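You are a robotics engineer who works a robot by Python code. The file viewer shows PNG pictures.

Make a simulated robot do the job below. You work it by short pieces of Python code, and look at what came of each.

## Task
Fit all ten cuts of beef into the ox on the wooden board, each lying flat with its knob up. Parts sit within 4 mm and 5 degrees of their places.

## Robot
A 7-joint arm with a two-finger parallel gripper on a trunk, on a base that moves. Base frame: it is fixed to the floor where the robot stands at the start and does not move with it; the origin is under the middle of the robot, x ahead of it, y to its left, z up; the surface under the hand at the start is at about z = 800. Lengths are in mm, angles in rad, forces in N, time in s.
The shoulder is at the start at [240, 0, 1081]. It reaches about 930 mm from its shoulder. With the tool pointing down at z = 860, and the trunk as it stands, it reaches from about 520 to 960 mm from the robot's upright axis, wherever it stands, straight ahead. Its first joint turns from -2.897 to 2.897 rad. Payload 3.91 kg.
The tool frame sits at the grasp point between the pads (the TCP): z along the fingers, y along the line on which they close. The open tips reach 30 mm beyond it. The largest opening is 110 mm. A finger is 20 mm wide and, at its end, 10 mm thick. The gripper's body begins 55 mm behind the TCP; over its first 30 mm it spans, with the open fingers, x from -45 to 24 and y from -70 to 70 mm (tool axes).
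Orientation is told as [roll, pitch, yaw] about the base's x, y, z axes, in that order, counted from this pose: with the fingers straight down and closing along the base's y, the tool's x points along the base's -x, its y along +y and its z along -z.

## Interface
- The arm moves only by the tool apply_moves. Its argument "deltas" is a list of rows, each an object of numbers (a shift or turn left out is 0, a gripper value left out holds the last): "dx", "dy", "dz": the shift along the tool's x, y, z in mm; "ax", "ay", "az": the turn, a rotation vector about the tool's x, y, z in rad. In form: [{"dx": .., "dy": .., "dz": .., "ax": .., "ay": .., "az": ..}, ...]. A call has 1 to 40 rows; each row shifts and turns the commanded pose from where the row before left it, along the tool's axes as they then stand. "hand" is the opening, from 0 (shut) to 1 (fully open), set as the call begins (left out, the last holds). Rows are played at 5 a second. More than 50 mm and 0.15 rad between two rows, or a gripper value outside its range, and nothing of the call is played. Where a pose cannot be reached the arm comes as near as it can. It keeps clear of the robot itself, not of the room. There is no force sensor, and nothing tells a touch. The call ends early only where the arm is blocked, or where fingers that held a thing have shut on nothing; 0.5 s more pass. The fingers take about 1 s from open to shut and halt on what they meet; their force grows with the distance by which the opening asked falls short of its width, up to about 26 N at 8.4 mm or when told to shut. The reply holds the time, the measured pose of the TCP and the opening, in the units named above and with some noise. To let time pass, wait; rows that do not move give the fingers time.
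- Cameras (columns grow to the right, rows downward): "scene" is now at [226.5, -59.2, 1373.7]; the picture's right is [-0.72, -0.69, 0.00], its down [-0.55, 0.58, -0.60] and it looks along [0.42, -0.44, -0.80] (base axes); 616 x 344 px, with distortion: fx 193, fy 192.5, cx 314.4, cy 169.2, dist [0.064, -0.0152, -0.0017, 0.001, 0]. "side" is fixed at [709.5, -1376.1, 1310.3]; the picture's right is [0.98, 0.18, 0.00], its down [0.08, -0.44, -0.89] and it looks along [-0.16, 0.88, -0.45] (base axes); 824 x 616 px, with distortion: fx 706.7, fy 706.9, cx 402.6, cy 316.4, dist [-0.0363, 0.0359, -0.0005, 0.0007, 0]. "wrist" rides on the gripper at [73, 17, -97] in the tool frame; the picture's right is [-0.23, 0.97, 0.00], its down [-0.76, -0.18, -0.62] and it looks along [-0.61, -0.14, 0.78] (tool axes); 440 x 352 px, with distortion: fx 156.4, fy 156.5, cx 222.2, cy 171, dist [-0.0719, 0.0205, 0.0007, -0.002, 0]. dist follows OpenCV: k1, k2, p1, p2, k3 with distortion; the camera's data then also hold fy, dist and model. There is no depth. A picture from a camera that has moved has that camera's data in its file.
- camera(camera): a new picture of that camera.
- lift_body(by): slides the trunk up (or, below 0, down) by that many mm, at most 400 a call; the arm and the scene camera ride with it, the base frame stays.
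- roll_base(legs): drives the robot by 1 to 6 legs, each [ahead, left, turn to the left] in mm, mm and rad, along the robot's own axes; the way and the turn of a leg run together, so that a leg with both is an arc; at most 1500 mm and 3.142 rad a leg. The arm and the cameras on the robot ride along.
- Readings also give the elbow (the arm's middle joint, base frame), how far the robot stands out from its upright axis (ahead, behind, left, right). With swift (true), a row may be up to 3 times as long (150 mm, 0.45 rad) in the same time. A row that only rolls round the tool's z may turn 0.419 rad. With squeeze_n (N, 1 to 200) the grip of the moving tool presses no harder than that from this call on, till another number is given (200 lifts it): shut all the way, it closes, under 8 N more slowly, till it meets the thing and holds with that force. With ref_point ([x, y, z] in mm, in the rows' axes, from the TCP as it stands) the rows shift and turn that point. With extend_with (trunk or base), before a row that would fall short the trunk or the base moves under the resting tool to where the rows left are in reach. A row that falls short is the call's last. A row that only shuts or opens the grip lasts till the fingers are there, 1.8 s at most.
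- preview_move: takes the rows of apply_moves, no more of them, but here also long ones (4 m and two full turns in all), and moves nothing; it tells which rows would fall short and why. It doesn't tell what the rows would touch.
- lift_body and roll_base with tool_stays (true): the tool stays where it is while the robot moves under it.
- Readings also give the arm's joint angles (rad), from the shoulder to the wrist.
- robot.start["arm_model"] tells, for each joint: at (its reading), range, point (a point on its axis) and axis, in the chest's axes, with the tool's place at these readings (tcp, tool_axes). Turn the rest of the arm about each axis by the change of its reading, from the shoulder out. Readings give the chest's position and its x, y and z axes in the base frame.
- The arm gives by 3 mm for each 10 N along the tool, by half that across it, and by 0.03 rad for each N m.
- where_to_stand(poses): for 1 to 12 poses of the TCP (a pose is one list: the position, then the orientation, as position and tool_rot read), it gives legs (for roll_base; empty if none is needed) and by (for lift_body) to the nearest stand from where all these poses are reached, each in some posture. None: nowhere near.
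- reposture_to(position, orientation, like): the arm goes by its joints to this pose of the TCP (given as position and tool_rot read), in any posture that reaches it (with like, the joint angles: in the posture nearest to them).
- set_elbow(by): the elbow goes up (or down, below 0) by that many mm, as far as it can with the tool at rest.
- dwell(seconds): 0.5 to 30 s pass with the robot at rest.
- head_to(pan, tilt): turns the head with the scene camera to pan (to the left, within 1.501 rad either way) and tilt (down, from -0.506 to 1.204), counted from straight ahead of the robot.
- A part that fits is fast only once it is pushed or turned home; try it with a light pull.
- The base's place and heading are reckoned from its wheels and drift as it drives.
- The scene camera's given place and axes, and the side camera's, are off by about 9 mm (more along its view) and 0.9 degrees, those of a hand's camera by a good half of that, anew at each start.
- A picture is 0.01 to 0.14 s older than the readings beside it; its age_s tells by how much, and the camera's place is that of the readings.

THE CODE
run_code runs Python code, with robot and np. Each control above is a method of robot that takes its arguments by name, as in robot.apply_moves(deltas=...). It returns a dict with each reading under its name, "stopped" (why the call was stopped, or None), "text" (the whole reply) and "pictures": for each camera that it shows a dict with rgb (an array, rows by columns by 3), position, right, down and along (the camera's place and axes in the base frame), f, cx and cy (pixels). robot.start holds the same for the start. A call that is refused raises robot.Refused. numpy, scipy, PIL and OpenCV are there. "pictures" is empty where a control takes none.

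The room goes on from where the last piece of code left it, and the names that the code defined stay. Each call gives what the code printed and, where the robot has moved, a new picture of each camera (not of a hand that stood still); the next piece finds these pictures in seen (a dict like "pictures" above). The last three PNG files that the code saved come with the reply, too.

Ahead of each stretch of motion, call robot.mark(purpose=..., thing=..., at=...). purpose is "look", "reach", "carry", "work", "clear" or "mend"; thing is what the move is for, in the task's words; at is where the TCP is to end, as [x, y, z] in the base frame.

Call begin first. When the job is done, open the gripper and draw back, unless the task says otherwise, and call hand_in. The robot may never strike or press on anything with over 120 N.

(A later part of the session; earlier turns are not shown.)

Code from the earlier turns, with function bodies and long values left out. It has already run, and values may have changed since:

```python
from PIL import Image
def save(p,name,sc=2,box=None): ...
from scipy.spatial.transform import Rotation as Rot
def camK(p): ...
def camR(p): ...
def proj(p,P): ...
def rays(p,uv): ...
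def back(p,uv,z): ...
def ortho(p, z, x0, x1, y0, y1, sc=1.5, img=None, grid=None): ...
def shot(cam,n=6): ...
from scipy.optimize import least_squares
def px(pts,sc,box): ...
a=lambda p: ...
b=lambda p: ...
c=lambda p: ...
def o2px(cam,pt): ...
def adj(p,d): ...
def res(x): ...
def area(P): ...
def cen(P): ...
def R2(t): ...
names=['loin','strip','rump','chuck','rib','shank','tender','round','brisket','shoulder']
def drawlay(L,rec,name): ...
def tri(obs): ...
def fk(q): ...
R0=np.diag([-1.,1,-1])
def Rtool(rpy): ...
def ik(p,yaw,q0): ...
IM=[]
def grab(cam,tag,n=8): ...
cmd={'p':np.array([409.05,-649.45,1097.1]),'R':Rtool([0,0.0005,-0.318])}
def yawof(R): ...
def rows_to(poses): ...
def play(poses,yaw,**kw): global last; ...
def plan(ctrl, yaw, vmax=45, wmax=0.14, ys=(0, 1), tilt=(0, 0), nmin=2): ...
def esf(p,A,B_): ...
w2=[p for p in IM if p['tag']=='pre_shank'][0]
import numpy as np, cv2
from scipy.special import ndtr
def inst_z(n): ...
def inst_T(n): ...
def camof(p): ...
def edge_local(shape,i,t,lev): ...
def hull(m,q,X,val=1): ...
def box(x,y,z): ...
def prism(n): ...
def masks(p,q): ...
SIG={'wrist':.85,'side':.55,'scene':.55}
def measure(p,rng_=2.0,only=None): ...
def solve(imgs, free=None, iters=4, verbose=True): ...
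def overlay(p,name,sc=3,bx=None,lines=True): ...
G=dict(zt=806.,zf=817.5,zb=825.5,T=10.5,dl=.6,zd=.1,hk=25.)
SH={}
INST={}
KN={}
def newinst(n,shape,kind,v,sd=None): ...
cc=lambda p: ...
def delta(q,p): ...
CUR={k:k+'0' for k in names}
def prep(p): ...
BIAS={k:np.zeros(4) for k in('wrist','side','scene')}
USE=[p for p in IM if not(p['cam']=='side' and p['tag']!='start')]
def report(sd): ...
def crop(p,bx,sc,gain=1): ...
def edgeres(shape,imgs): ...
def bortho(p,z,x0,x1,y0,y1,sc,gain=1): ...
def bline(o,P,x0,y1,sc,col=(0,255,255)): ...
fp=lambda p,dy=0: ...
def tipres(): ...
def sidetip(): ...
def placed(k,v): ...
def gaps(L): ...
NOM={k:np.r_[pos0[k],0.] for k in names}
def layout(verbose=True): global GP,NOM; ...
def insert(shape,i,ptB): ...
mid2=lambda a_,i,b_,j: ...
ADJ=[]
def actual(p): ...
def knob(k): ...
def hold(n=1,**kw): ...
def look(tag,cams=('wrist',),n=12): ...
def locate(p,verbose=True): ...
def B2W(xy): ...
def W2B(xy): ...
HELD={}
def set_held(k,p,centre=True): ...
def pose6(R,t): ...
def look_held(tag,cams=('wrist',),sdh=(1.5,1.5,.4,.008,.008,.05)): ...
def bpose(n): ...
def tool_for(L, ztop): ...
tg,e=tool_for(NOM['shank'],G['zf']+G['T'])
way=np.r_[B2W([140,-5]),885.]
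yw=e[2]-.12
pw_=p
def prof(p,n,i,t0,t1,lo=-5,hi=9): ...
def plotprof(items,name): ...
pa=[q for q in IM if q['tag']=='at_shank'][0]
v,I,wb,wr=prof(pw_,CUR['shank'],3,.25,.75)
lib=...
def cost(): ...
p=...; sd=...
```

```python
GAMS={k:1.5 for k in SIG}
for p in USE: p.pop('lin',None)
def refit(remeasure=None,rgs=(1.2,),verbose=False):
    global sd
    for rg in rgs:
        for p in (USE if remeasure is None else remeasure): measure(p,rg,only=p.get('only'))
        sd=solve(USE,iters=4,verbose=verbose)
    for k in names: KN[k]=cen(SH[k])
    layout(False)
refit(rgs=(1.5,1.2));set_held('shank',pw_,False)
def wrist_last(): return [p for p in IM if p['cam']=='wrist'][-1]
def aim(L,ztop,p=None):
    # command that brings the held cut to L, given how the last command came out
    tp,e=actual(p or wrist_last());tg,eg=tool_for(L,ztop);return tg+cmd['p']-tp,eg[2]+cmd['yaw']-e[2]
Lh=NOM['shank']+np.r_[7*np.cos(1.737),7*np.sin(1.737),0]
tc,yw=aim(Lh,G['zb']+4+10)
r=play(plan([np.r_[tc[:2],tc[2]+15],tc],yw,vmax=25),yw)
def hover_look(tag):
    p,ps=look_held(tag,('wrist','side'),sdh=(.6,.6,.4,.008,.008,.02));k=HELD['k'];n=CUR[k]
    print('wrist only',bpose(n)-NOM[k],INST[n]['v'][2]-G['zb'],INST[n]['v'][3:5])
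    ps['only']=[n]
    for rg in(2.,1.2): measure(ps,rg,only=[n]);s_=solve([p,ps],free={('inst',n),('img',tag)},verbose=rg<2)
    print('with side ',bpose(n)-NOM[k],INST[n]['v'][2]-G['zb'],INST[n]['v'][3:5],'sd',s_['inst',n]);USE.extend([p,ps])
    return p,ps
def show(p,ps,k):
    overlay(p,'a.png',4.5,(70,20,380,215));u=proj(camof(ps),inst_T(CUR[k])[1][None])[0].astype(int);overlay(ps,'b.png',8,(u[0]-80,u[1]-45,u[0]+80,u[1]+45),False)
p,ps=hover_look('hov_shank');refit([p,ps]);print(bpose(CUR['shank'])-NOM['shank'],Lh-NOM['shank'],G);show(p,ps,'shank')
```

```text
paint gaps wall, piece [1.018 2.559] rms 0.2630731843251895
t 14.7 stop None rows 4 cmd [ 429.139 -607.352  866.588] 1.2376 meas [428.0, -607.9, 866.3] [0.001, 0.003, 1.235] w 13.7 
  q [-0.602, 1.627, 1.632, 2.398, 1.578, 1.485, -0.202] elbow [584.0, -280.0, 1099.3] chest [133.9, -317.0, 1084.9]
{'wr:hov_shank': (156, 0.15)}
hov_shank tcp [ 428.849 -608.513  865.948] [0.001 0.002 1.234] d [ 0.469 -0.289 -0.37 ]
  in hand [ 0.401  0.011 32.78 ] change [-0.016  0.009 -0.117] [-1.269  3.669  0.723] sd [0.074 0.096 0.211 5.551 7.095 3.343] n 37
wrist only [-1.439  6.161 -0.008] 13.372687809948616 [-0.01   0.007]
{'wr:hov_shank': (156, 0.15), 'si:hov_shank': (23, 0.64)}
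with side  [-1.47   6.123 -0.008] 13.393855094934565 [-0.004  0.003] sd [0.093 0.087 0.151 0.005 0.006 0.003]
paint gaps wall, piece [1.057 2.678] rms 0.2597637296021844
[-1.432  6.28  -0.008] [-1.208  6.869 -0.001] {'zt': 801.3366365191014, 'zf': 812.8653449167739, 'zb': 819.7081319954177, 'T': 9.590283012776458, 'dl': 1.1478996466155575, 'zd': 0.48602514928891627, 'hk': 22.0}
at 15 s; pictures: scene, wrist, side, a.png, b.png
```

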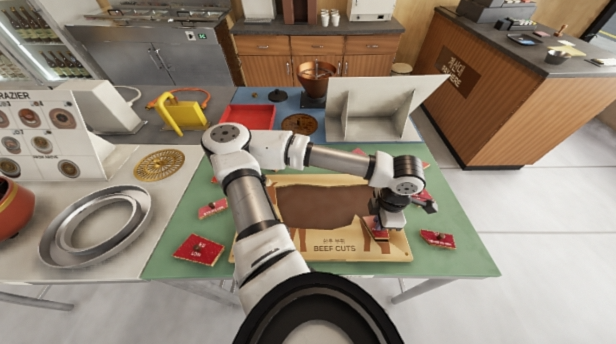

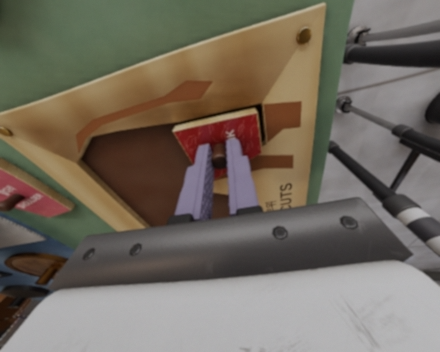

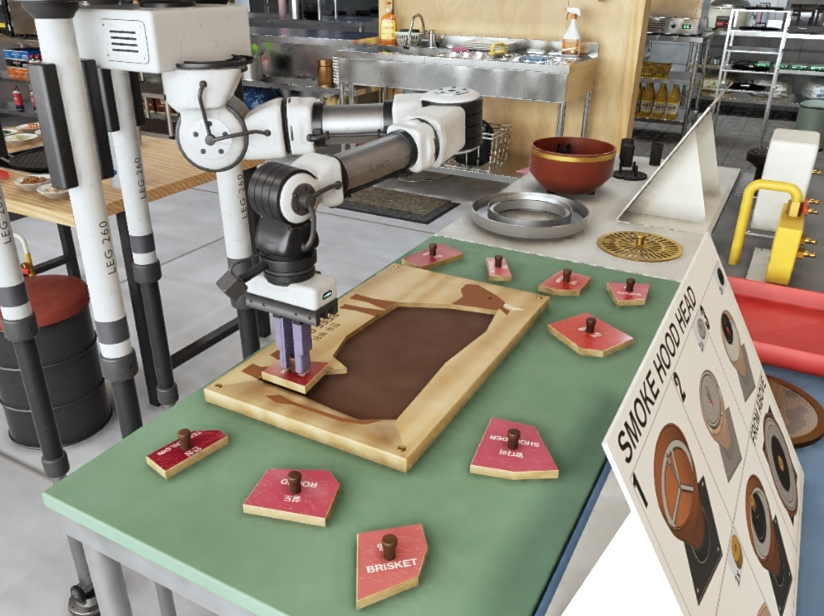

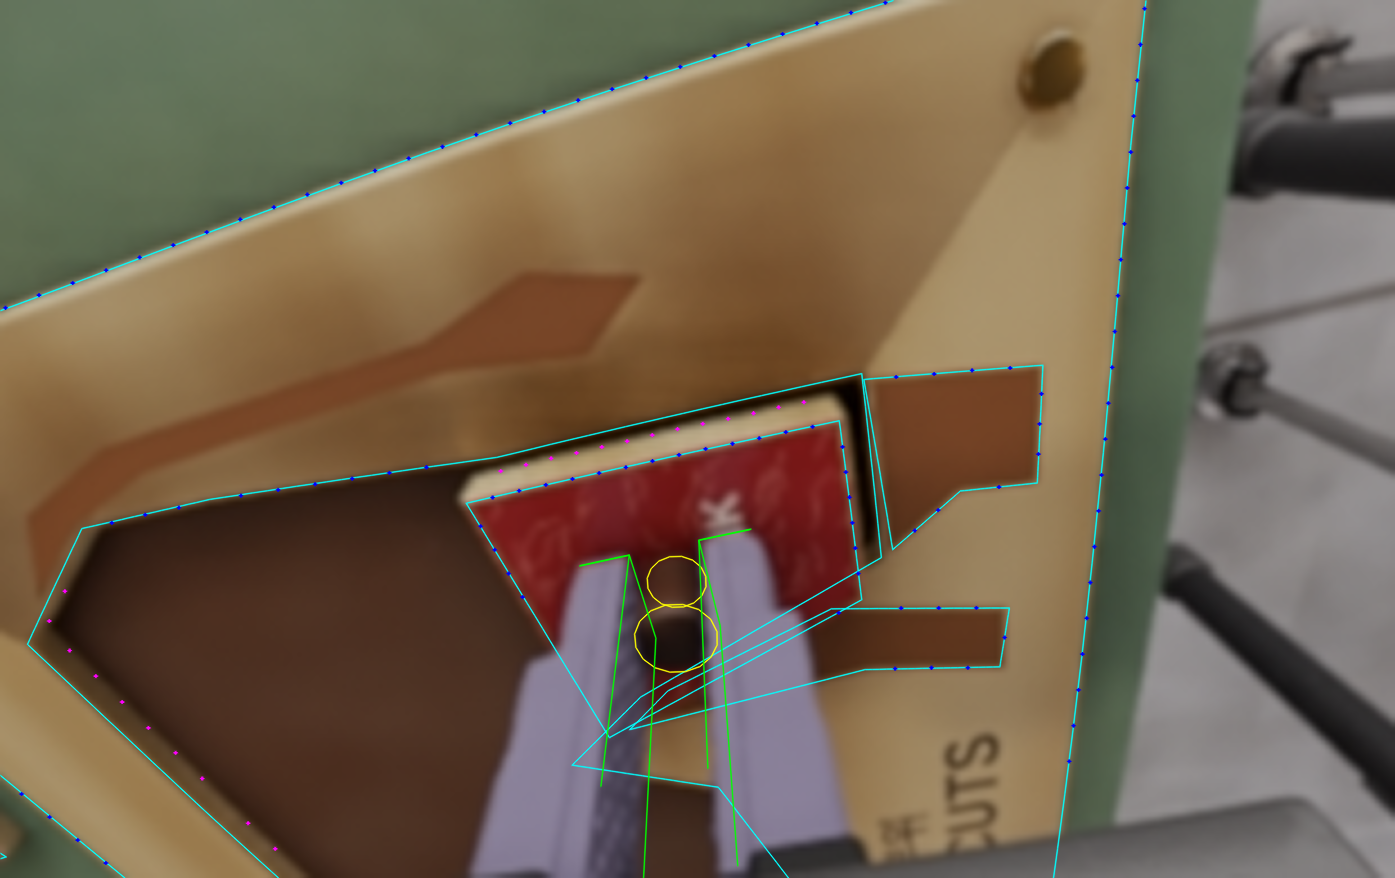

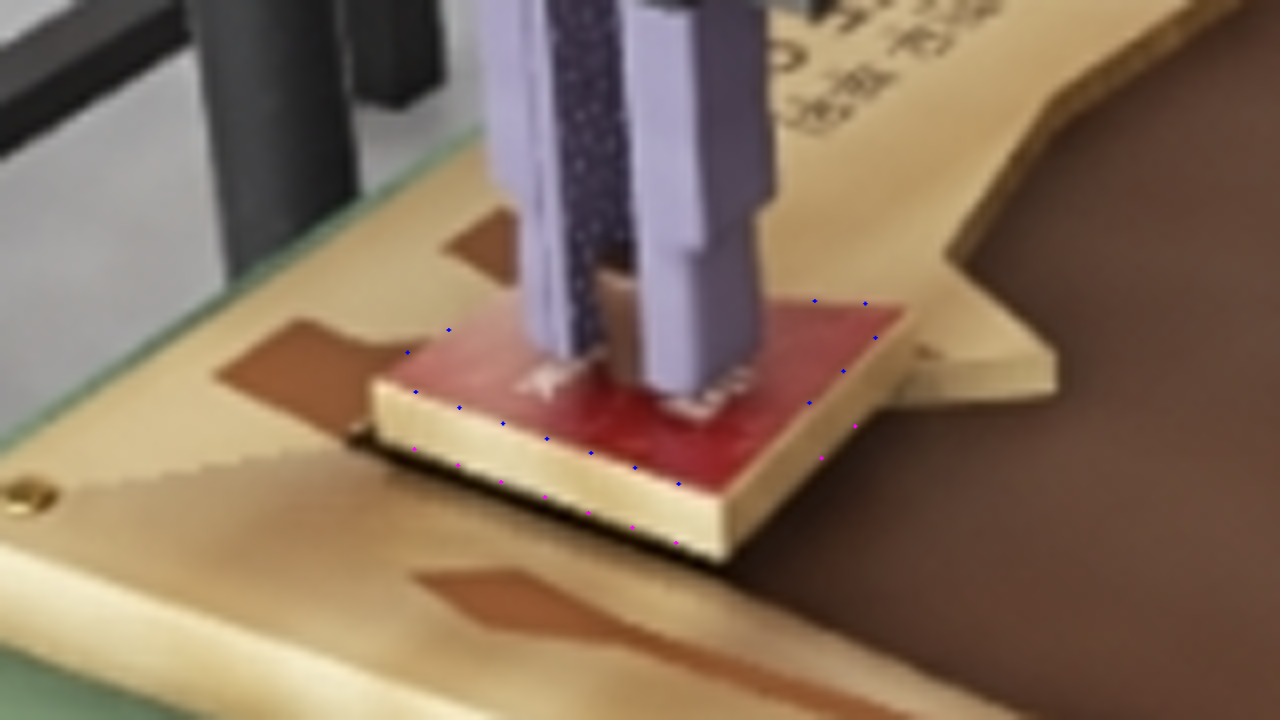

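```python
edgeres('shank',USE)
def kgaps(k,L,others=None):
    LL={**NOM,**{n:bpose(CUR[n]) for n in names if INST[CUR[n]]['kind']=='placed'},k:L}
    return [((a_[2],a_[3]) if a_[0]==k else (a_[0],a_[1]),np.round(g[:2],2).tolist()) for a_,g in zip(ADJ,gaps(LL)) if k in(a_[0],a_[2])]
set_held('shank',p,False);print(kgaps('shank',bpose(CUR['shank'])))
Lh=NOM['shank']+np.r_[6.5*np.cos(1.737),6.5*np.sin(1.737),0]
tc,yw=aim(Lh,G['zf']+G['T']+1.0)
r=play(plan([np.r_[tc[:2],cmd['p'][2]-2],tc],yw,vmax=4),yw)
p,ps=hover_look('in_shank');print(kgaps('shank',bpose(CUR['shank'])));show(p,ps,'shank')
```

```text
si start 0t:0.13(2) 1t:0.05(4) 2t:0.30(7) 2b:-0.40(3) 3t:-0.02(4) 3b:0.37(4)
wr way1 0t:0.04(1)
wr pre_shank 0t:0.14(3) 1t:0.05(2) 2t:-0.00(7) 3t:0.00(10) 3b:0.17(10)
sc pre_shank 0t:-0.14(1)
wr at_shank 0t:-0.12(3) 1t:0.08(3) 2t:-0.08(2) 3t:0.04(11) 3b:0.07(10)
wr way_shank 0t:0.00(6) 1t:-0.03(1) 2t:0.00(4) 3t:0.03(13) 3b:-0.14(13)
wr hov_shank 0t:0.02(6) 1t:-0.06(1) 2t:-0.02(4) 3t:0.06(13) 3b:-0.15(13)
si hov_shank 0t:-0.39(2) 1t:-0.48(2) 2t:0.33(3) 2b:-0.31(2) 3t:0.08(7) 3b:-0.56(7)
[(('recess', 10), [7.12, 7.18]), (('recess', 11), [1.92, 2.78]), (('round', 1), [-3.86, -3.6]), (('recess', 9), [2.85, 3.07])]
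t 15.9 stop None rows 4 cmd [ 429.101 -607.786  856.852] 1.2456 meas [430.3, -608.6, 857.3] [0.001, 0.005, 1.243] w 13.7 
  q [-0.602, 1.616, 1.66, 2.395, 1.604, 1.473, -0.211] elbow [584.4, -283.8, 1098.1] chest [133.8, -317.0, 1084.9]
{'wr:in_shank': (149, 0.11)}
in_shank tcp [ 429.543 -608.721  856.586] [0.003 0.004 1.243] d [-0.75   0.043 -0.558]
  in hand [-0.038 -0.044 33.005] change [-0.418  0.018  0.168] [ 2.015  1.498 -0.659] sd [0.1   0.214 0.227 6.856 7.546 5.885] n 18
wrist only [-1.797  7.015  0.002] 3.872511282160076 [-0.005  0.002]
{'wr:in_shank': (149, 0.11), 'si:in_shank': (4, 0.12)}
with side  [-1.764  7.029  0.001] 3.9418265989132806 [-0.006  0.004] sd [0.113 0.211 0.221 0.007 0.007 0.006]
[(('recess', 10), [8.11, 7.81]), (('recess', 11), [2.16, 2.44]), (('round', 1), [-4.31, -4.67]), (('recess', 9), [3.49, 3.08])]
at 16 s; pictures: scene, wrist, side, a.png, b.png
```

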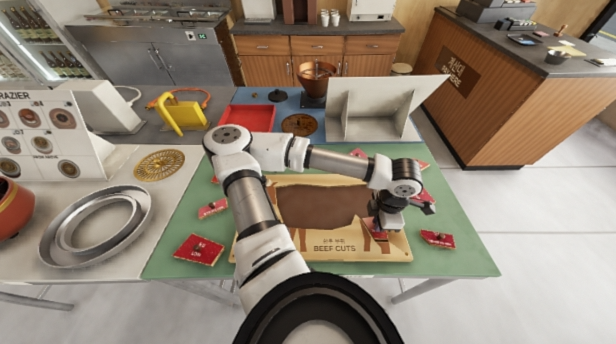

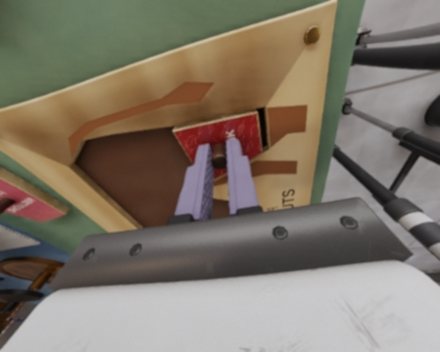

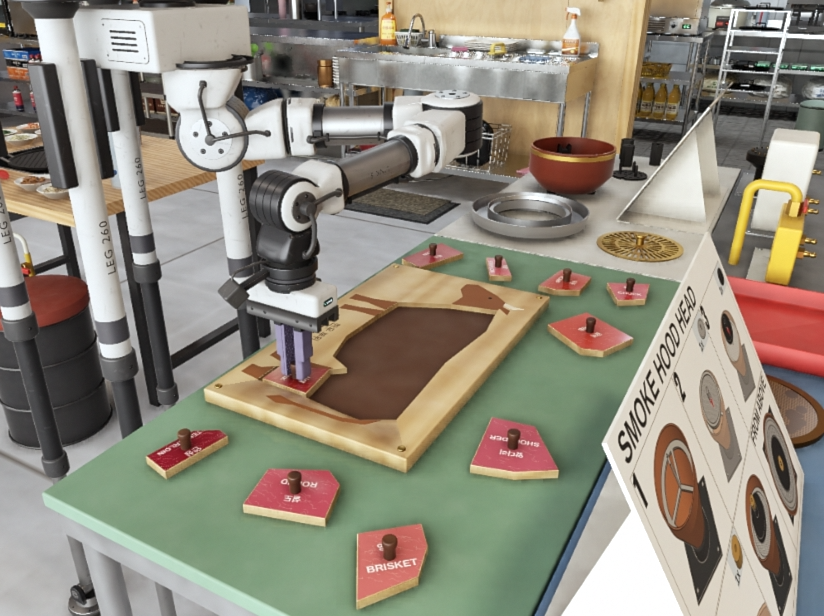

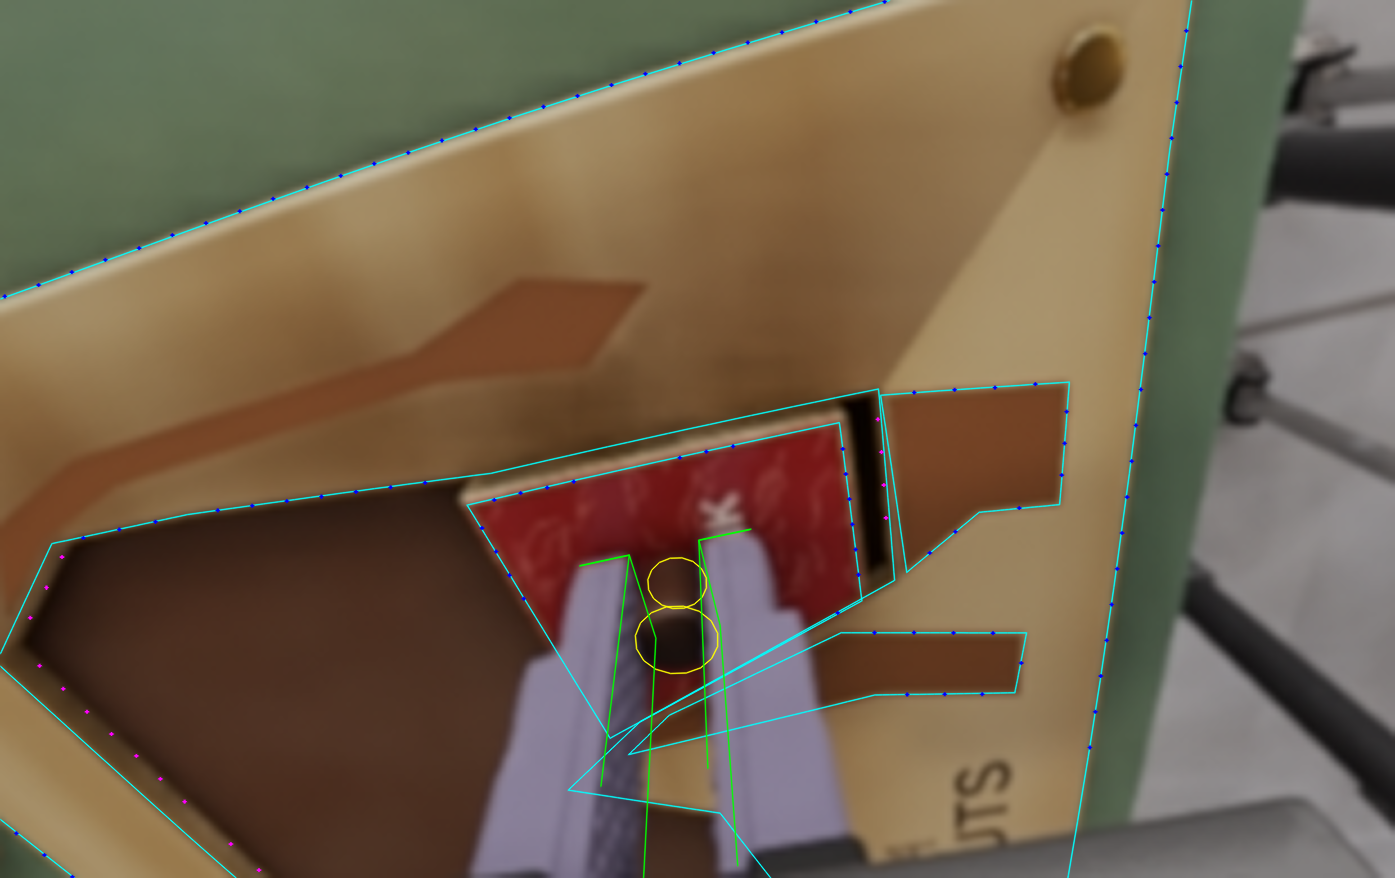

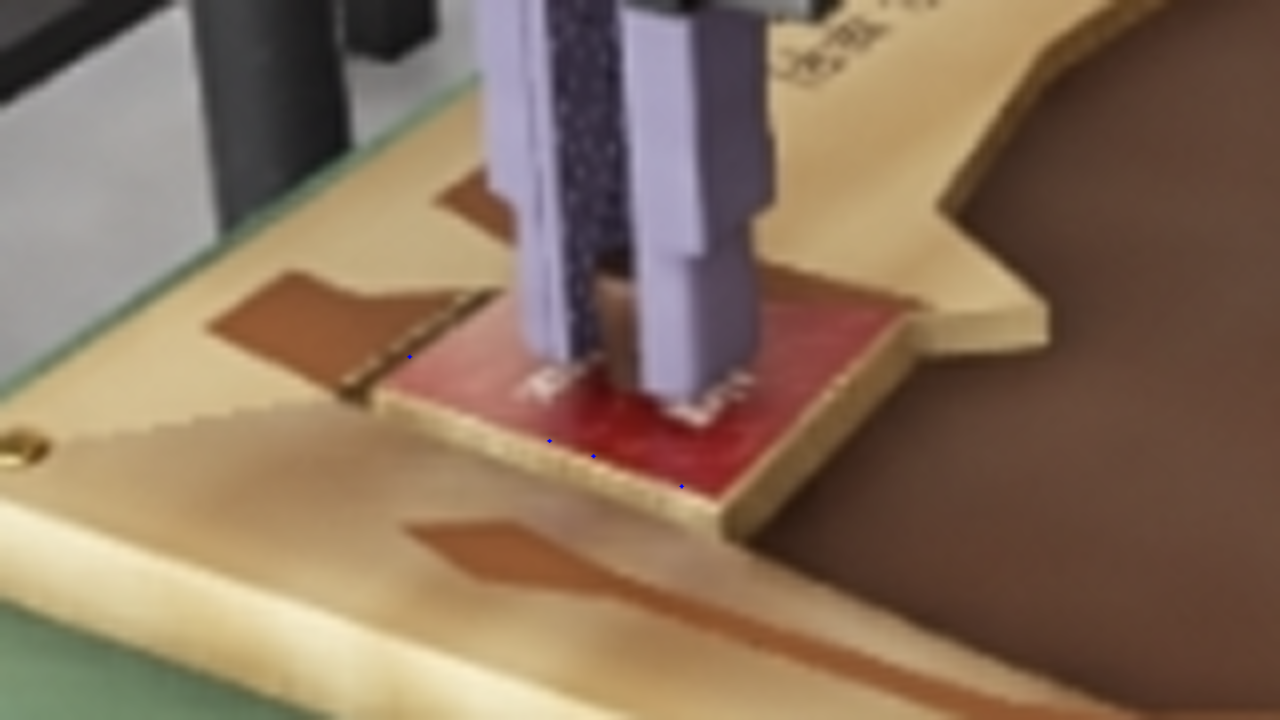

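```python
Lh=NOM['shank']+np.r_[-.8*np.cos(1.737),-.8*np.sin(1.737),0]
tc,yw=aim(Lh,G['zf']+G['T']-.2)
r=play(plan([np.r_[tc[:2],cmd['p'][2]],tc],yw,vmax=3),yw)
p,ps=hover_look('home_shank');print(kgaps('shank',bpose(CUR['shank'])));show(p,ps,'shank')
```

```text
t 17.0 stop None rows 4 cmd [ 421.082 -606.922  855.354] 1.2447 meas [421.8, -608.1, 856.3] [-0.002, 0.004, 1.241] w 13.7 
  q [-0.59, 1.616, 1.66, 2.412, 1.609, 1.473, -0.239] elbow [583.5, -285.8, 1096.9] chest [133.9, -316.9, 1085.0]
{'wr:home_shank': (144, 0.14)}
home_shank tcp [ 421.643 -608.261  856.373] [0.    0.003 1.242] d [-0.534  0.467 -0.036]
  in hand [-0.008  0.008 33.024] change [-0.387  0.07   0.187] [2.337 2.119 1.788] sd [0.093 0.197 0.222 6.668 7.527 5.637] n 22
wrist only [ 0.178 -0.606 -0.002] 3.6408817555350197 [-0.005 -0.001]
{'wr:home_shank': (144, 0.14), 'si:home_shank': (4, 0.25)}
with side  [ 0.162 -0.613 -0.001] 3.8195799339357563 [ 0.    -0.003] sd [0.107 0.186 0.19  0.006 0.006 0.006]
[(('recess', 10), [0.41, 0.19]), (('recess', 11), [1.09, 1.57]), (('round', 1), [3.42, 3.21]), (('recess', 9), [1.29, 1.02])]
at 17 s; pictures: scene, wrist, side, a.png, b.png
```

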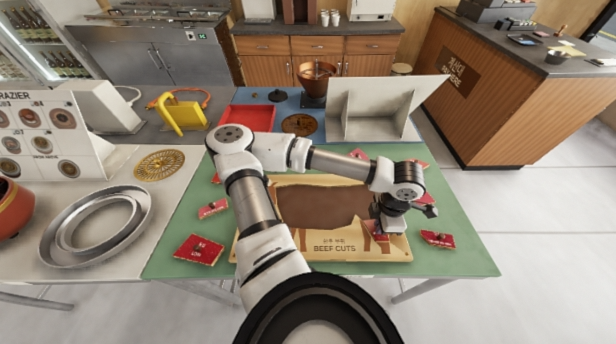

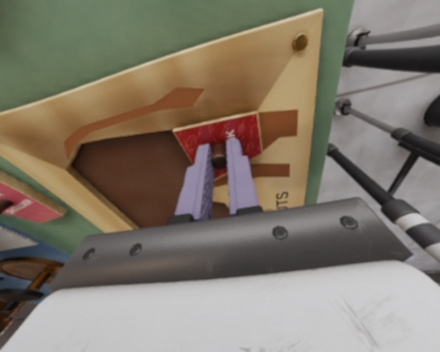

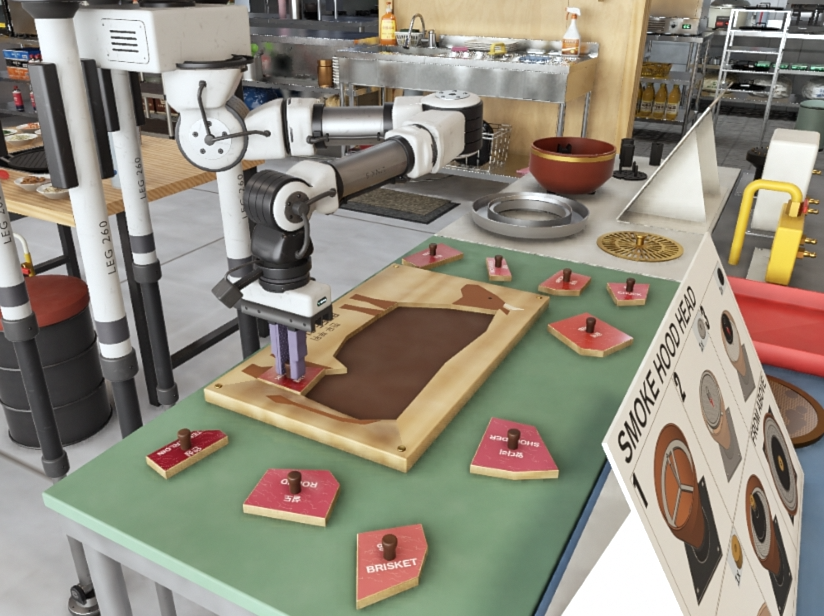

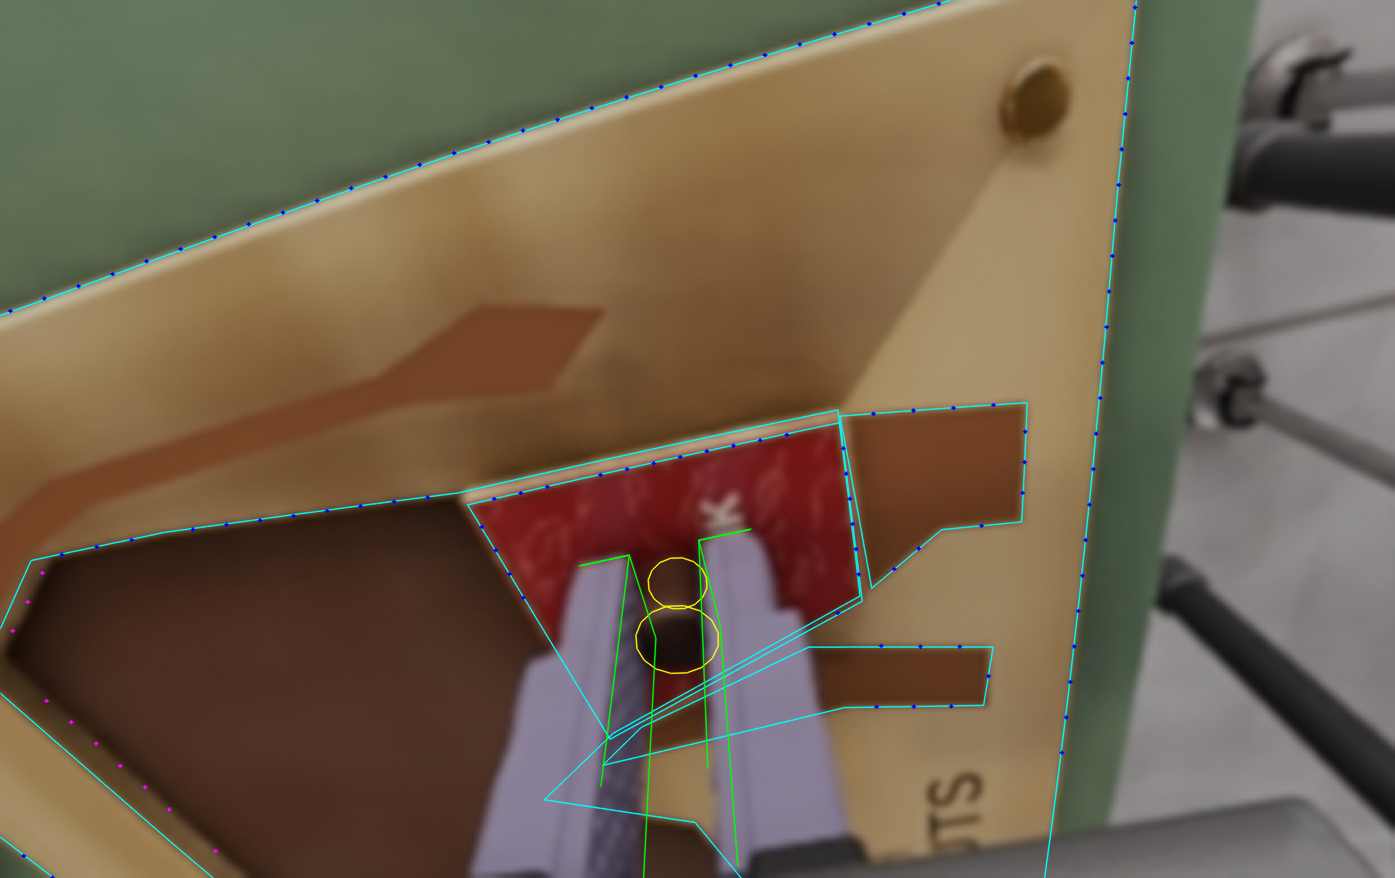

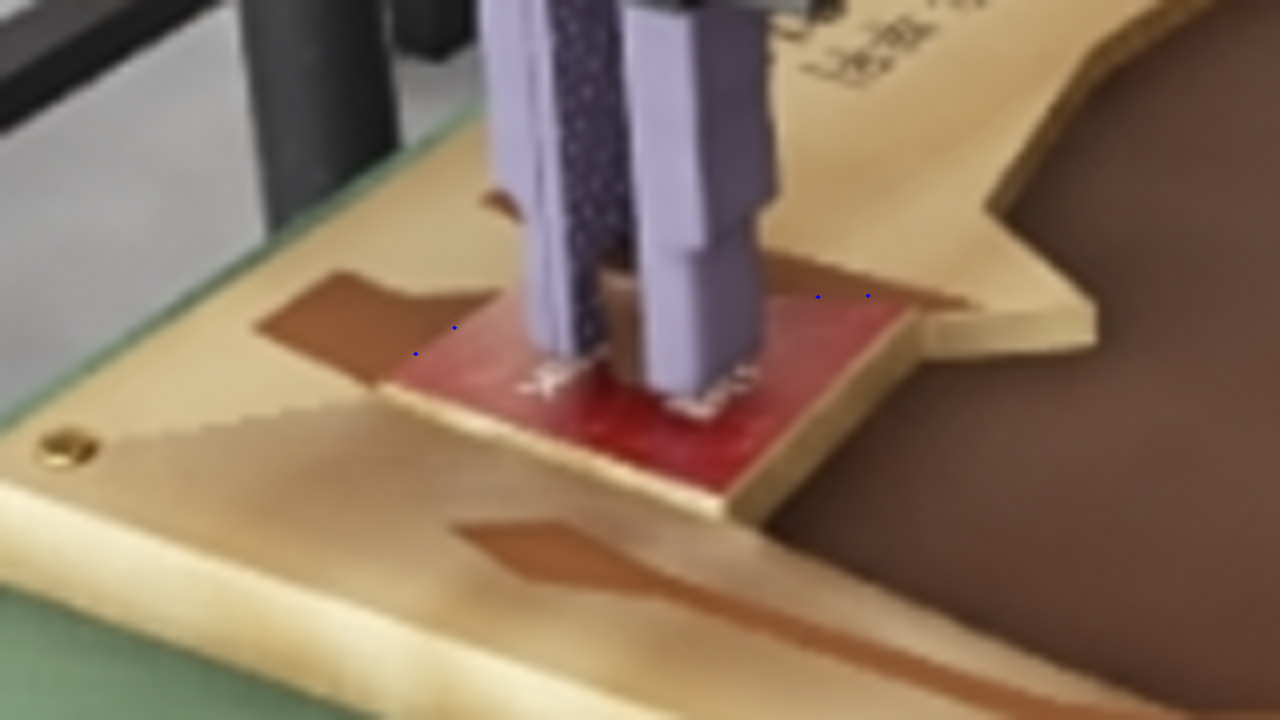

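```python
def release(k,op=.33):
    n=CUR[k];v=INST[n]['v'];tp,e=actual(wrist_last())
    robot.mark(purpose='clear',thing=FULL[k],at=[float(tp[0]),float(tp[1]),float(tp[2]+35)])
    hold(1,hand=op)
    CUR[k]=k+'1';newinst(k+'1',k,'placed',[v[0],v[1],0,0,0,v[5]],[2,2,.05,1e-4,1e-4,.05])
    p,ps=look('rel_'+k,('wrist','side'));ps['only']=[k+'1']
    INST[k+'1']['sd'][2:5]=[3,.05,.05]
    for rg in(2.5,1.5,1.2):
        measure(p,rg);measure(ps,rg,only=ps['only']);s_=solve([p,ps],free={('img',p['tag']),('inst',k+'1')},verbose=rg<1.3)
    print('released',k,bpose(k+'1')-NOM[k],'top over board',inst_T(k+'1')[1][2]-G['zb'],'tilt',INST[k+'1']['v'][3:5],'sd',s_['inst',k+'1'],'tcp',*actual(p));print(kgaps(k,bpose(k+'1')))
    INST[k+'1']['sd'][2:5]=[.05,1e-4,1e-4];USE.extend([p,ps]);return p,ps
FULL=dict(loin='loin',strip='striploin',rump='rump',chuck='chuck',rib='rib',shank='shank',tender='tenderloin',round='round',brisket='brisket',shoulder='shoulder')
def pickyaw(k,place=np.pi/2):
    turn=(NOM[k][2]+INST['board']['v'][5]-INST[CUR[k]]['v'][5]+np.pi)%(2*np.pi)-np.pi
    return INST['board']['v'][5]+np.pi/2+place-turn
OFF=np.array([.3,1.5,-.3])
def reach(k,place=np.pi/2,h=48):
    kb=knob(k);yw=pickyaw(k,place);tgt=kb+[0,0,33.5];pre=tgt+[0,0,h]+OFF
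    robot.mark(purpose='reach',thing=FULL[k],at=[float(v) for v in tgt])
    c0=cmd['p'];ps=plan([c0+[0,0,45],c0+[0,0,70],np.r_[pre[:2],925],pre],yw,ys=(.15,1))
    low=[P for P,_ in ps if P[2]<885 and np.linalg.norm(P[:2]-c0[:2])>6];assert not low,low
    pv=robot.preview_move(deltas=rows_to(ps))['text'];assert pv.startswith('every'),pv
    play(ps,yw);p,=look('pre_'+k);locate(p);USE.append(p);return p
p,ps=release('shank');show(p,ps,'shank')
p=reach('round');overlay(p,'c.png',3.5,(0,0,440,240))
```

```text
t 17.8 stop None rows 1 cmd [ 421.082 -606.922  855.354] 1.2447 meas [421.6, -608.0, 855.7] [-0.003, -0.004, 1.241] w 36.7 
  q [-0.583, 1.618, 1.665, 2.41, 1.609, 1.477, -0.246] elbow [584.5, -288.7, 1097.3] chest [133.8, -317.0, 1084.9]
{'wr:rel_shank': (142, 0.12), 'si:rel_shank': (8, 0.33)}
released shank [ 0.153 -0.423  0.007] top over board 3.1772412951088427 tilt [0.022 0.02 ] sd [0.186 0.174 0.295 0.008 0.014 0.008] tcp [ 420.34 -608.15  855.3 ] [-0.001 -0.006  1.242]
[(('recess', 10), [0.79, 0.28]), (('recess', 11), [1.37, 1.34]), (('round', 1), [3.49, 2.79]), (('recess', 9), [1.57, 0.76])]
t 20.8 stop None rows 12 cmd [ 496.032 -811.488  892.127] 0.0397 meas [496.4, -813.8, 892.6] [0.004, 0.0, 0.045] w 36.7 
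  q [-0.103, 1.62, 1.571, 1.667, 1.52, 1.571, 1.216] elbow [571.4, -459.5, 1099.6] chest [135.0, -317.9, 1079.8]
{'wr:pre_round': (110, 0.25)}
pre_round d [-0.725  0.025 -0.686] [-2.482 -1.775 -2.47 ] sd [0.101 0.132 0.176 0.969 0.871 0.547] tcp [ 495.593 -813.59   891.966] [ 0.002 -0.002  0.042]
at 21 s; pictures: scene, wrist, side, a.png, b.png, c.png
```

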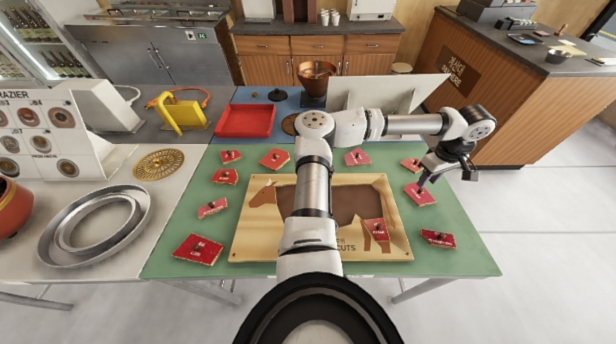

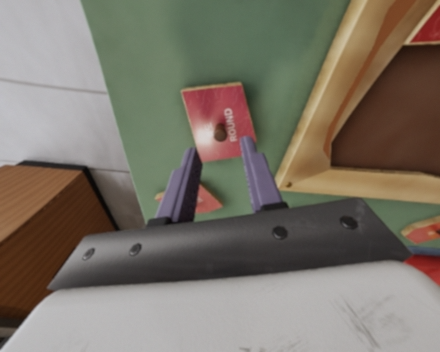

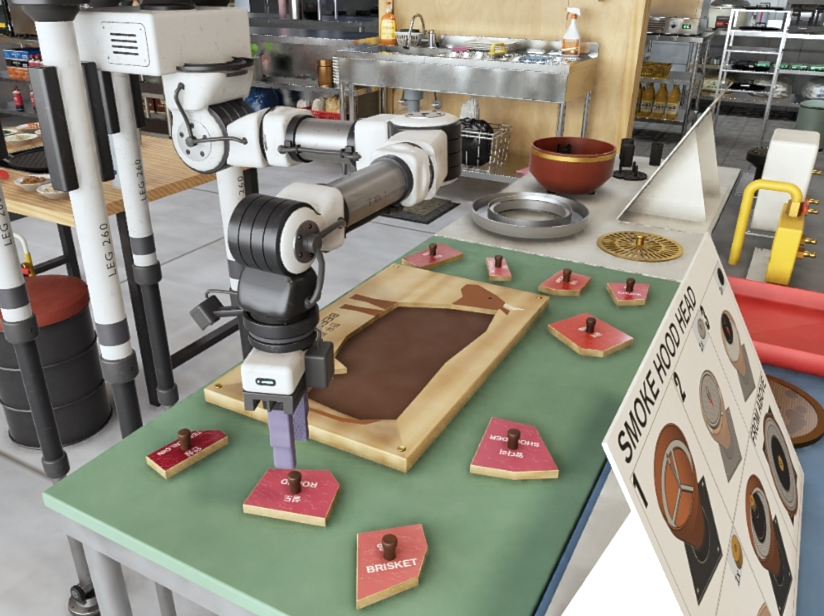

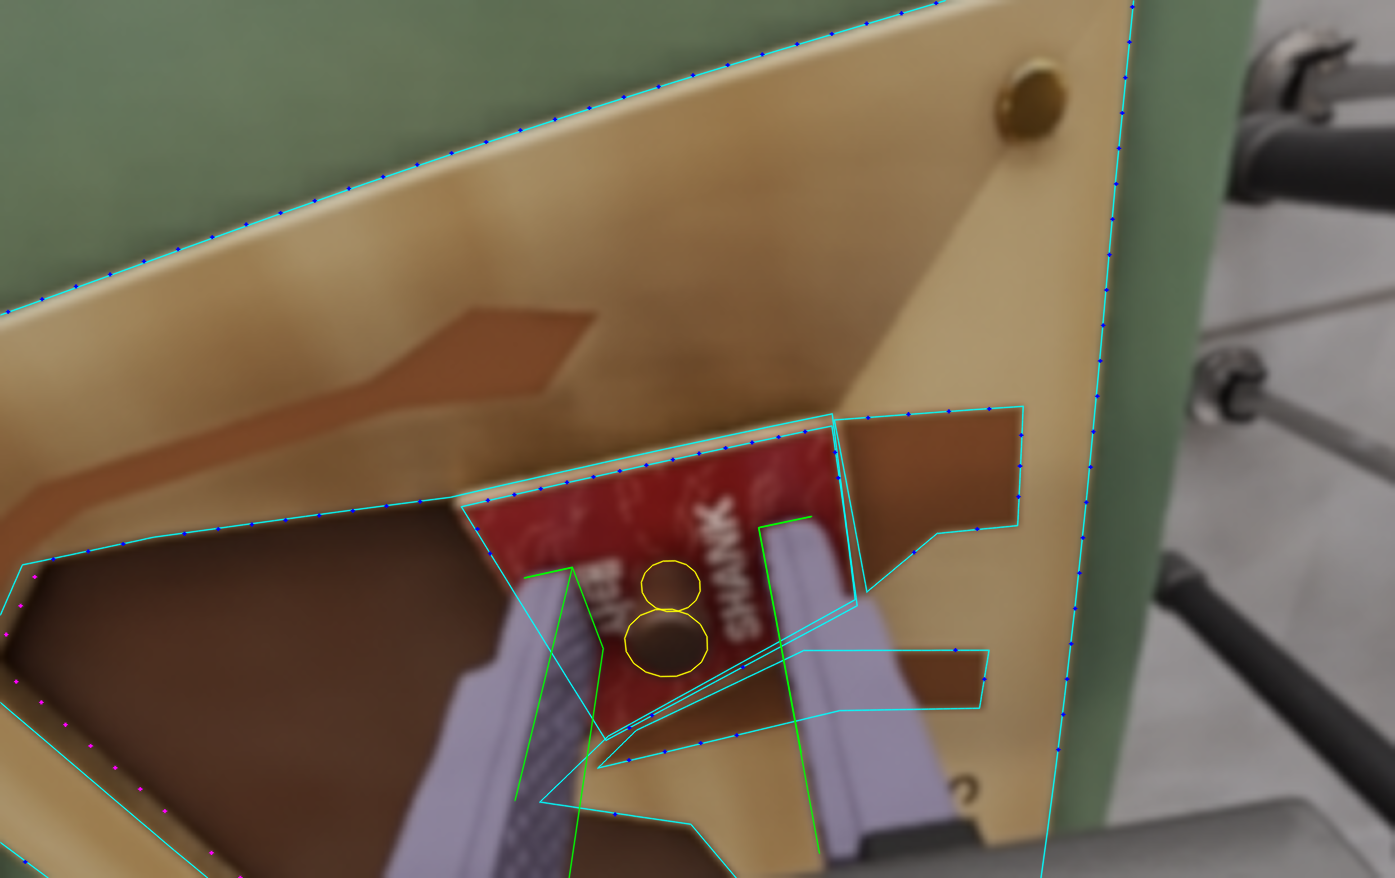

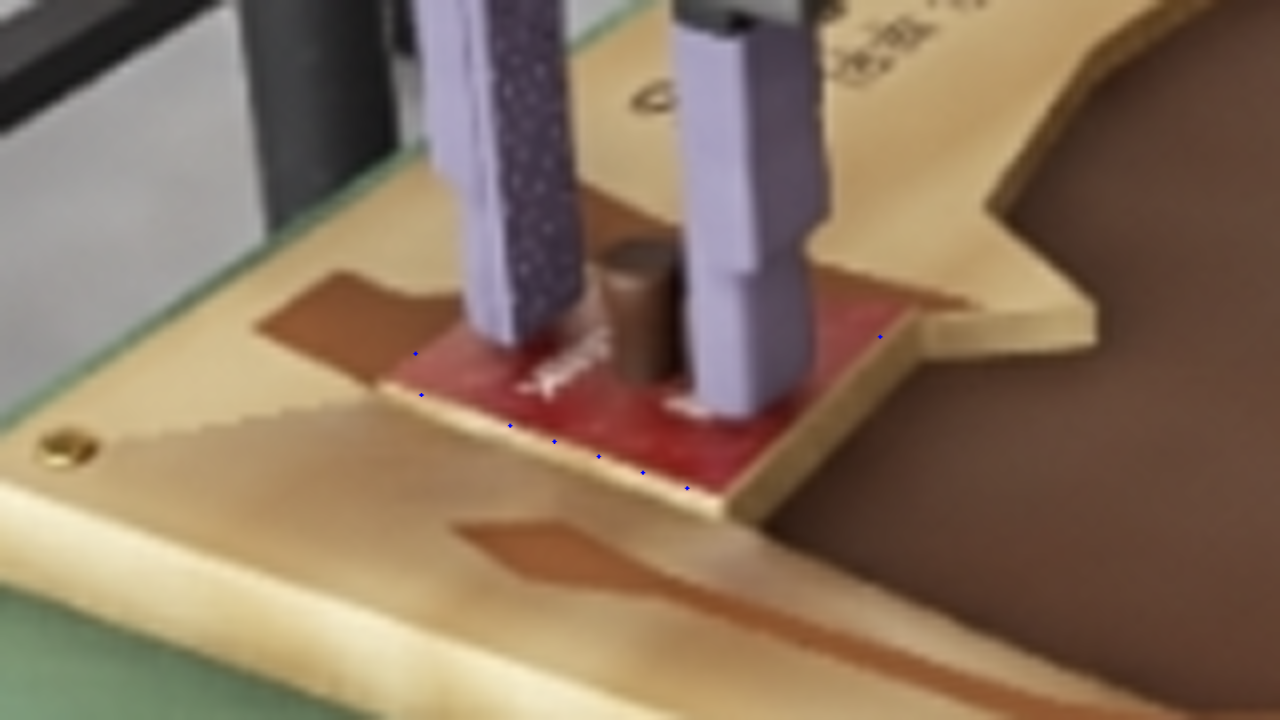

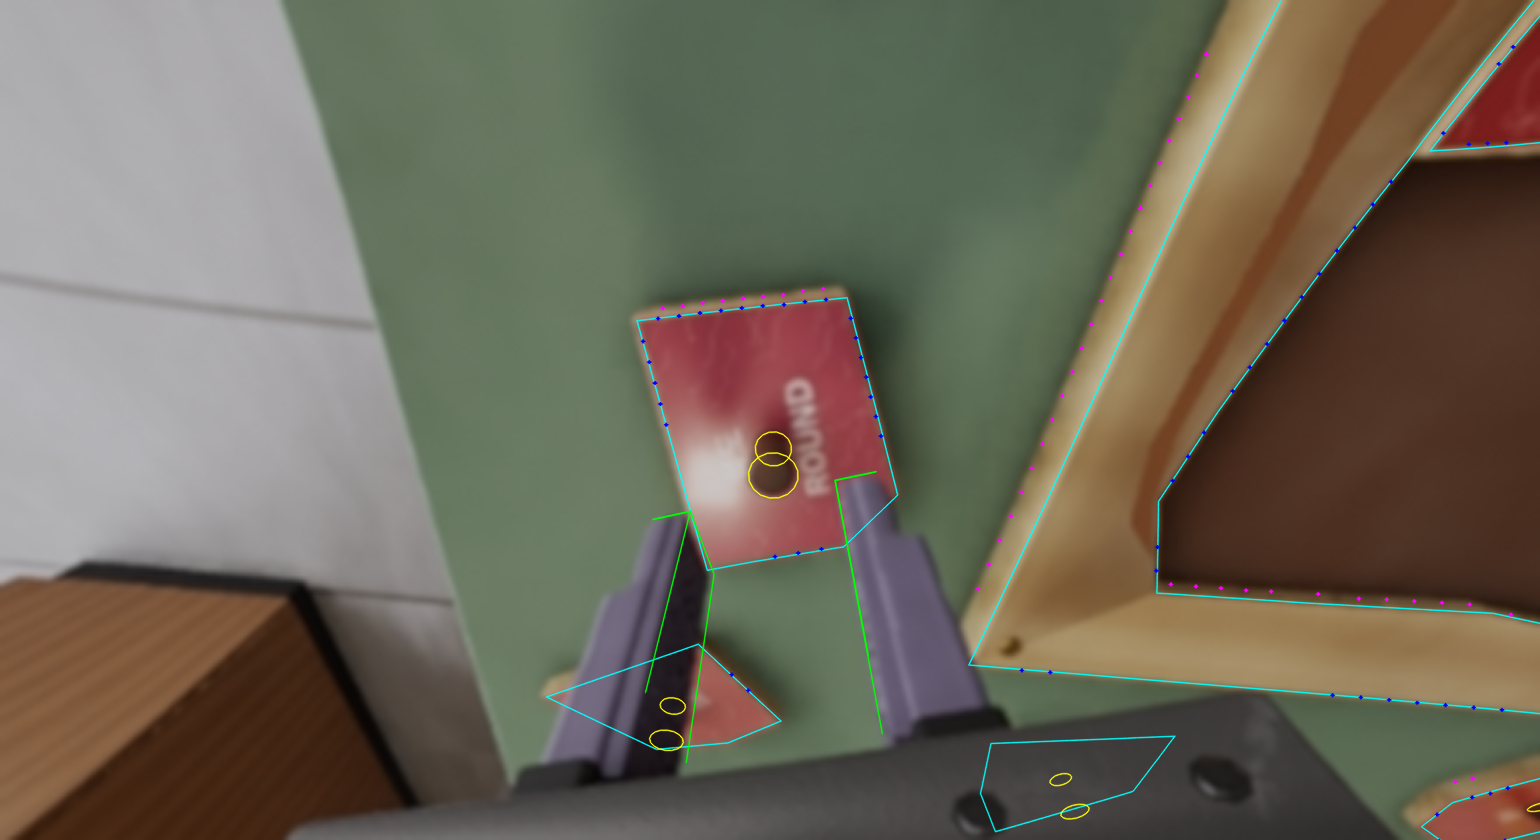

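```python
def entry(k,want=2.2,maxlen=8):
    # direction in which the cut backs away best from walls and cuts already there
    P=placed(k,NOM[k]);Ns=[]
    for a_,i,b_,j in ADJ:
        if k not in(a_,b_): continue
        o,e_=(b_,i) if a_==k else (a_,j)
        if o=='recess' or INST[CUR[o]]['kind']=='placed':
            t=P[(e_+1)%len(P)]-P[e_];t/=np.linalg.norm(t);Ns.append([t[1],-t[0]])
    an=np.radians(np.arange(360));D=np.c_[np.cos(an),np.sin(an)];m=(D@np.array(Ns).T).min(1);j=m.argmax()
    l=0 if m[j]<.1 else min(maxlen,want/m[j]);print('entry',k,j,round(m[j],2),round(l,1));return np.r_[D[j],0]*(l>0),l
def grasp(k):
    p=wrist_last();tp,e=actual(p);tgt=knob(k)+[0,0,33.5];tc=tgt+cmd['p']-tp
    play(plan([np.r_[tc[:2],tc[2]+30],tc],cmd['yaw'],vmax=22),cmd['yaw'])
    p,=look('at_'+k);locate(p);USE.append(p);tp,e=actual(p);print('off knob',tp-tgt);assert np.abs(tp-tgt).max()<2.6
    set_held(k,p);r=hold(1,hand=0.);assert 11<r['width']<16
def carry(k,off):
    tg,e=tool_for(NOM[k],G['zb']+3.4);robot.mark(purpose='carry',thing=FULL[k],at=[float(v) for v in tg])
    tg,e=tool_for(NOM[k]+off,G['zb']+3.4+10+4);tg=tg+[0.3,1.2,.2];c0=cmd['p']
    ps=plan([c0+[0,0,60],c0+[0,0,90],np.r_[tg[:2],935],np.r_[tg[:2],915],tg],e[2],ys=(.15,.88))
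    # the cut's underside must clear every knob it passes over
    for P,Rw in ps:
        Q=(np.c_[SH[k],np.full(len(SH[k]),-10.)]@HELD['R'].T+HELD['t'])@Rw.T+P
        for o in names:
            if o!=k:
                kb=knob(o);d=cv2.pointPolygonTest(Q[:,:2].astype(np.float32),(float(kb[0]),float(kb[1])),True)
                assert not(d>-13 and Q[:,2].min()<kb[2]+22+6),(o,P,d)
    pv=robot.preview_move(deltas=rows_to(ps))['text'];assert pv.startswith('every'),pv
    r=play(ps,e[2]);assert r['stopped'] is None
    p,ps=hover_look('hov_'+k);refit([q for q in USE if q['tag'].endswith(k)]);set_held(k,p,False)
    print('hover',bpose(CUR[k])-NOM[k],'want',off,kgaps(k,bpose(CUR[k])));print('at place',kgaps(k,NOM[k]));return p,ps
refit([p]);print(G)
grasp('round');dr,ln=entry('round');p,ps=carry('round',dr*ln);show(p,ps,'round');report(sd)
```

```text
paint gaps wall, piece [1.066 2.878] rms 0.27547900317241286
{'zt': 801.4289840820279, 'zf': 812.696022838633, 'zb': 819.6403442689268, 'T': 9.520001275067953, 'dl': 1.19732986300898, 'zd': 0.44179876477988955, 'hk': 22.0}
t 21.9 stop None rows 3 cmd [ 496.241 -810.873  844.259] 0.0397 meas [496.0, -811.2, 843.5] [0.003, -0.001, 0.037] w 36.7 
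  q [-0.105, 1.562, 1.641, 1.669, 1.587, 1.506, 1.223] elbow [574.9, -458.8, 1077.3] chest [135.0, -317.9, 1079.8]
{'wr:at_round': (95, 0.23)}
at_round d [ 0.202 -1.034  0.65 ] [-1.449 -0.169 -1.127] sd [0.074 0.079 0.147 1.101 0.864 0.775] tcp [ 496.799 -812.616  844.065] [ 0.002 -0.002  0.036]
off knob [ 0.426  0.446 -0.384]
t 23.7 stop None rows 1 cmd [ 496.241 -810.873  844.259] 0.0397 meas [496.1, -811.3, 843.6] [0.001, -0.001, 0.037] w 14.0 
  q [-0.105, 1.562, 1.639, 1.669, 1.587, 1.506, 1.222] elbow [574.9, -458.8, 1077.3] chest [135.0, -317.9, 1079.8]
entry round 105 0.38 5.7
t 26.9 stop None rows 14 cmd [ 496.841 -615.483  870.356] 1.2482 meas [497.3, -616.2, 869.7] [0.004, -0.003, 1.247] w 14.0 
  q [-0.646, 1.63, 1.616, 2.231, 1.548, 1.503, -0.007] elbow [577.9, -269.2, 1102.3] chest [134.0, -318.3, 1081.7]
{'wr:hov_round': (217, 0.13)}
hov_round tcp [ 497.479 -617.696  870.279] [ 0.006 -0.003  1.249] d [ 0.442 -0.861  0.597]
  in hand [ 0.869 -0.13  33.367] change [ 0.211 -0.081  0.252] [-4.191 -2.432  3.284] sd [0.055 0.065 0.191 4.795 6.49  2.098] n 45
wrist only [-0.64   6.649 -0.003] 17.269591728021624 [0.006 0.007]
{'wr:hov_round': (217, 0.13), 'si:hov_round': (30, 0.4)}
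with side  [-0.606  6.6   -0.003] 17.47742318269104 [0.009 0.008] sd [0.073 0.071 0.137 0.004 0.005 0.002]
paint gaps wall, piece [1.055 2.941] rms 0.2694905528745512
hover [-0.618  6.394 -0.005] want [-1.481  5.527  0.   ] [(('rump', 0), [-3.0, -3.63]), (('shank', 2), [10.59, 10.42]), (('tender', 5), [2.11, 2.58]), (('recess', 8), [2.53, 2.86]), (('recess', 12), [4.6, 4.06]), (('brisket', 1), [2.72, 3.29])]
at place [(('rump', 0), [3.1, 2.9]), (('shank', 2), [4.01, 4.17]), (('tender', 5), [2.47, 3.43]), (('recess', 8), [1.25, 1.3]), (('recess', 12), [1.44, 0.65]), (('brisket', 1), [3.65, 4.25])]
{'zt': 801.62, 'zf': 812.92, 'zb': 819.68, 'T': 9.47, 'dl': 1.22, 'zd': 0.61, 'hk': 22.0} [0.23  0.221 0.215 0.096 0.067 0.087]
he [-1.73   1.356  6.995] [-4.795 -2.048 -0.131] +- [0.247 0.187 0.284 0.667 0.758 1.216]
in [ 0. -0. -0.] [-0.077 -0.003 -0.035] +- [0.    0.    0.    0.389 0.096 0.067]
side [ 5.775  6.413 -2.969] [11.645 -4.483  7.846] +- [1.008 0.747 0.679 0.42  0.48  1.18 ]
scene0 [ 3.803  0.989 -1.574] [ 8.384  6.873 -2.238] +- [1.94  1.928 2.255 2.407 3.181 2.051]
scene [ 4.386  0.876 -1.219] [ 4.044  9.93  -4.433] +- [1.042 0.938 0.821 1.139 1.578 1.289]
fing [ 1.199  9.339 30.219] [-0. -0. -0.] +- [   0.207    0.191    0.384 1000.    1000.    1000.   ]
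{'wrist': array([ 0.055,  0.1  ,  0.015, -0.018]), 'side': array([0.021, 0.037, 0.066, 0.025]), 'scene': array([ 0.028,  0.149, -0.065,  0.017])} [ 537.486 -465.264    0.      -0.      -0.      -1.883] [0.455 0.424 0.001 0.    0.    0.002]
[np.float64(298.63), np.float64(498.82), np.float64(298.9), np.float64(498.41)]
at 27 s; pictures: scene, wrist, side, a.png, b.png
```

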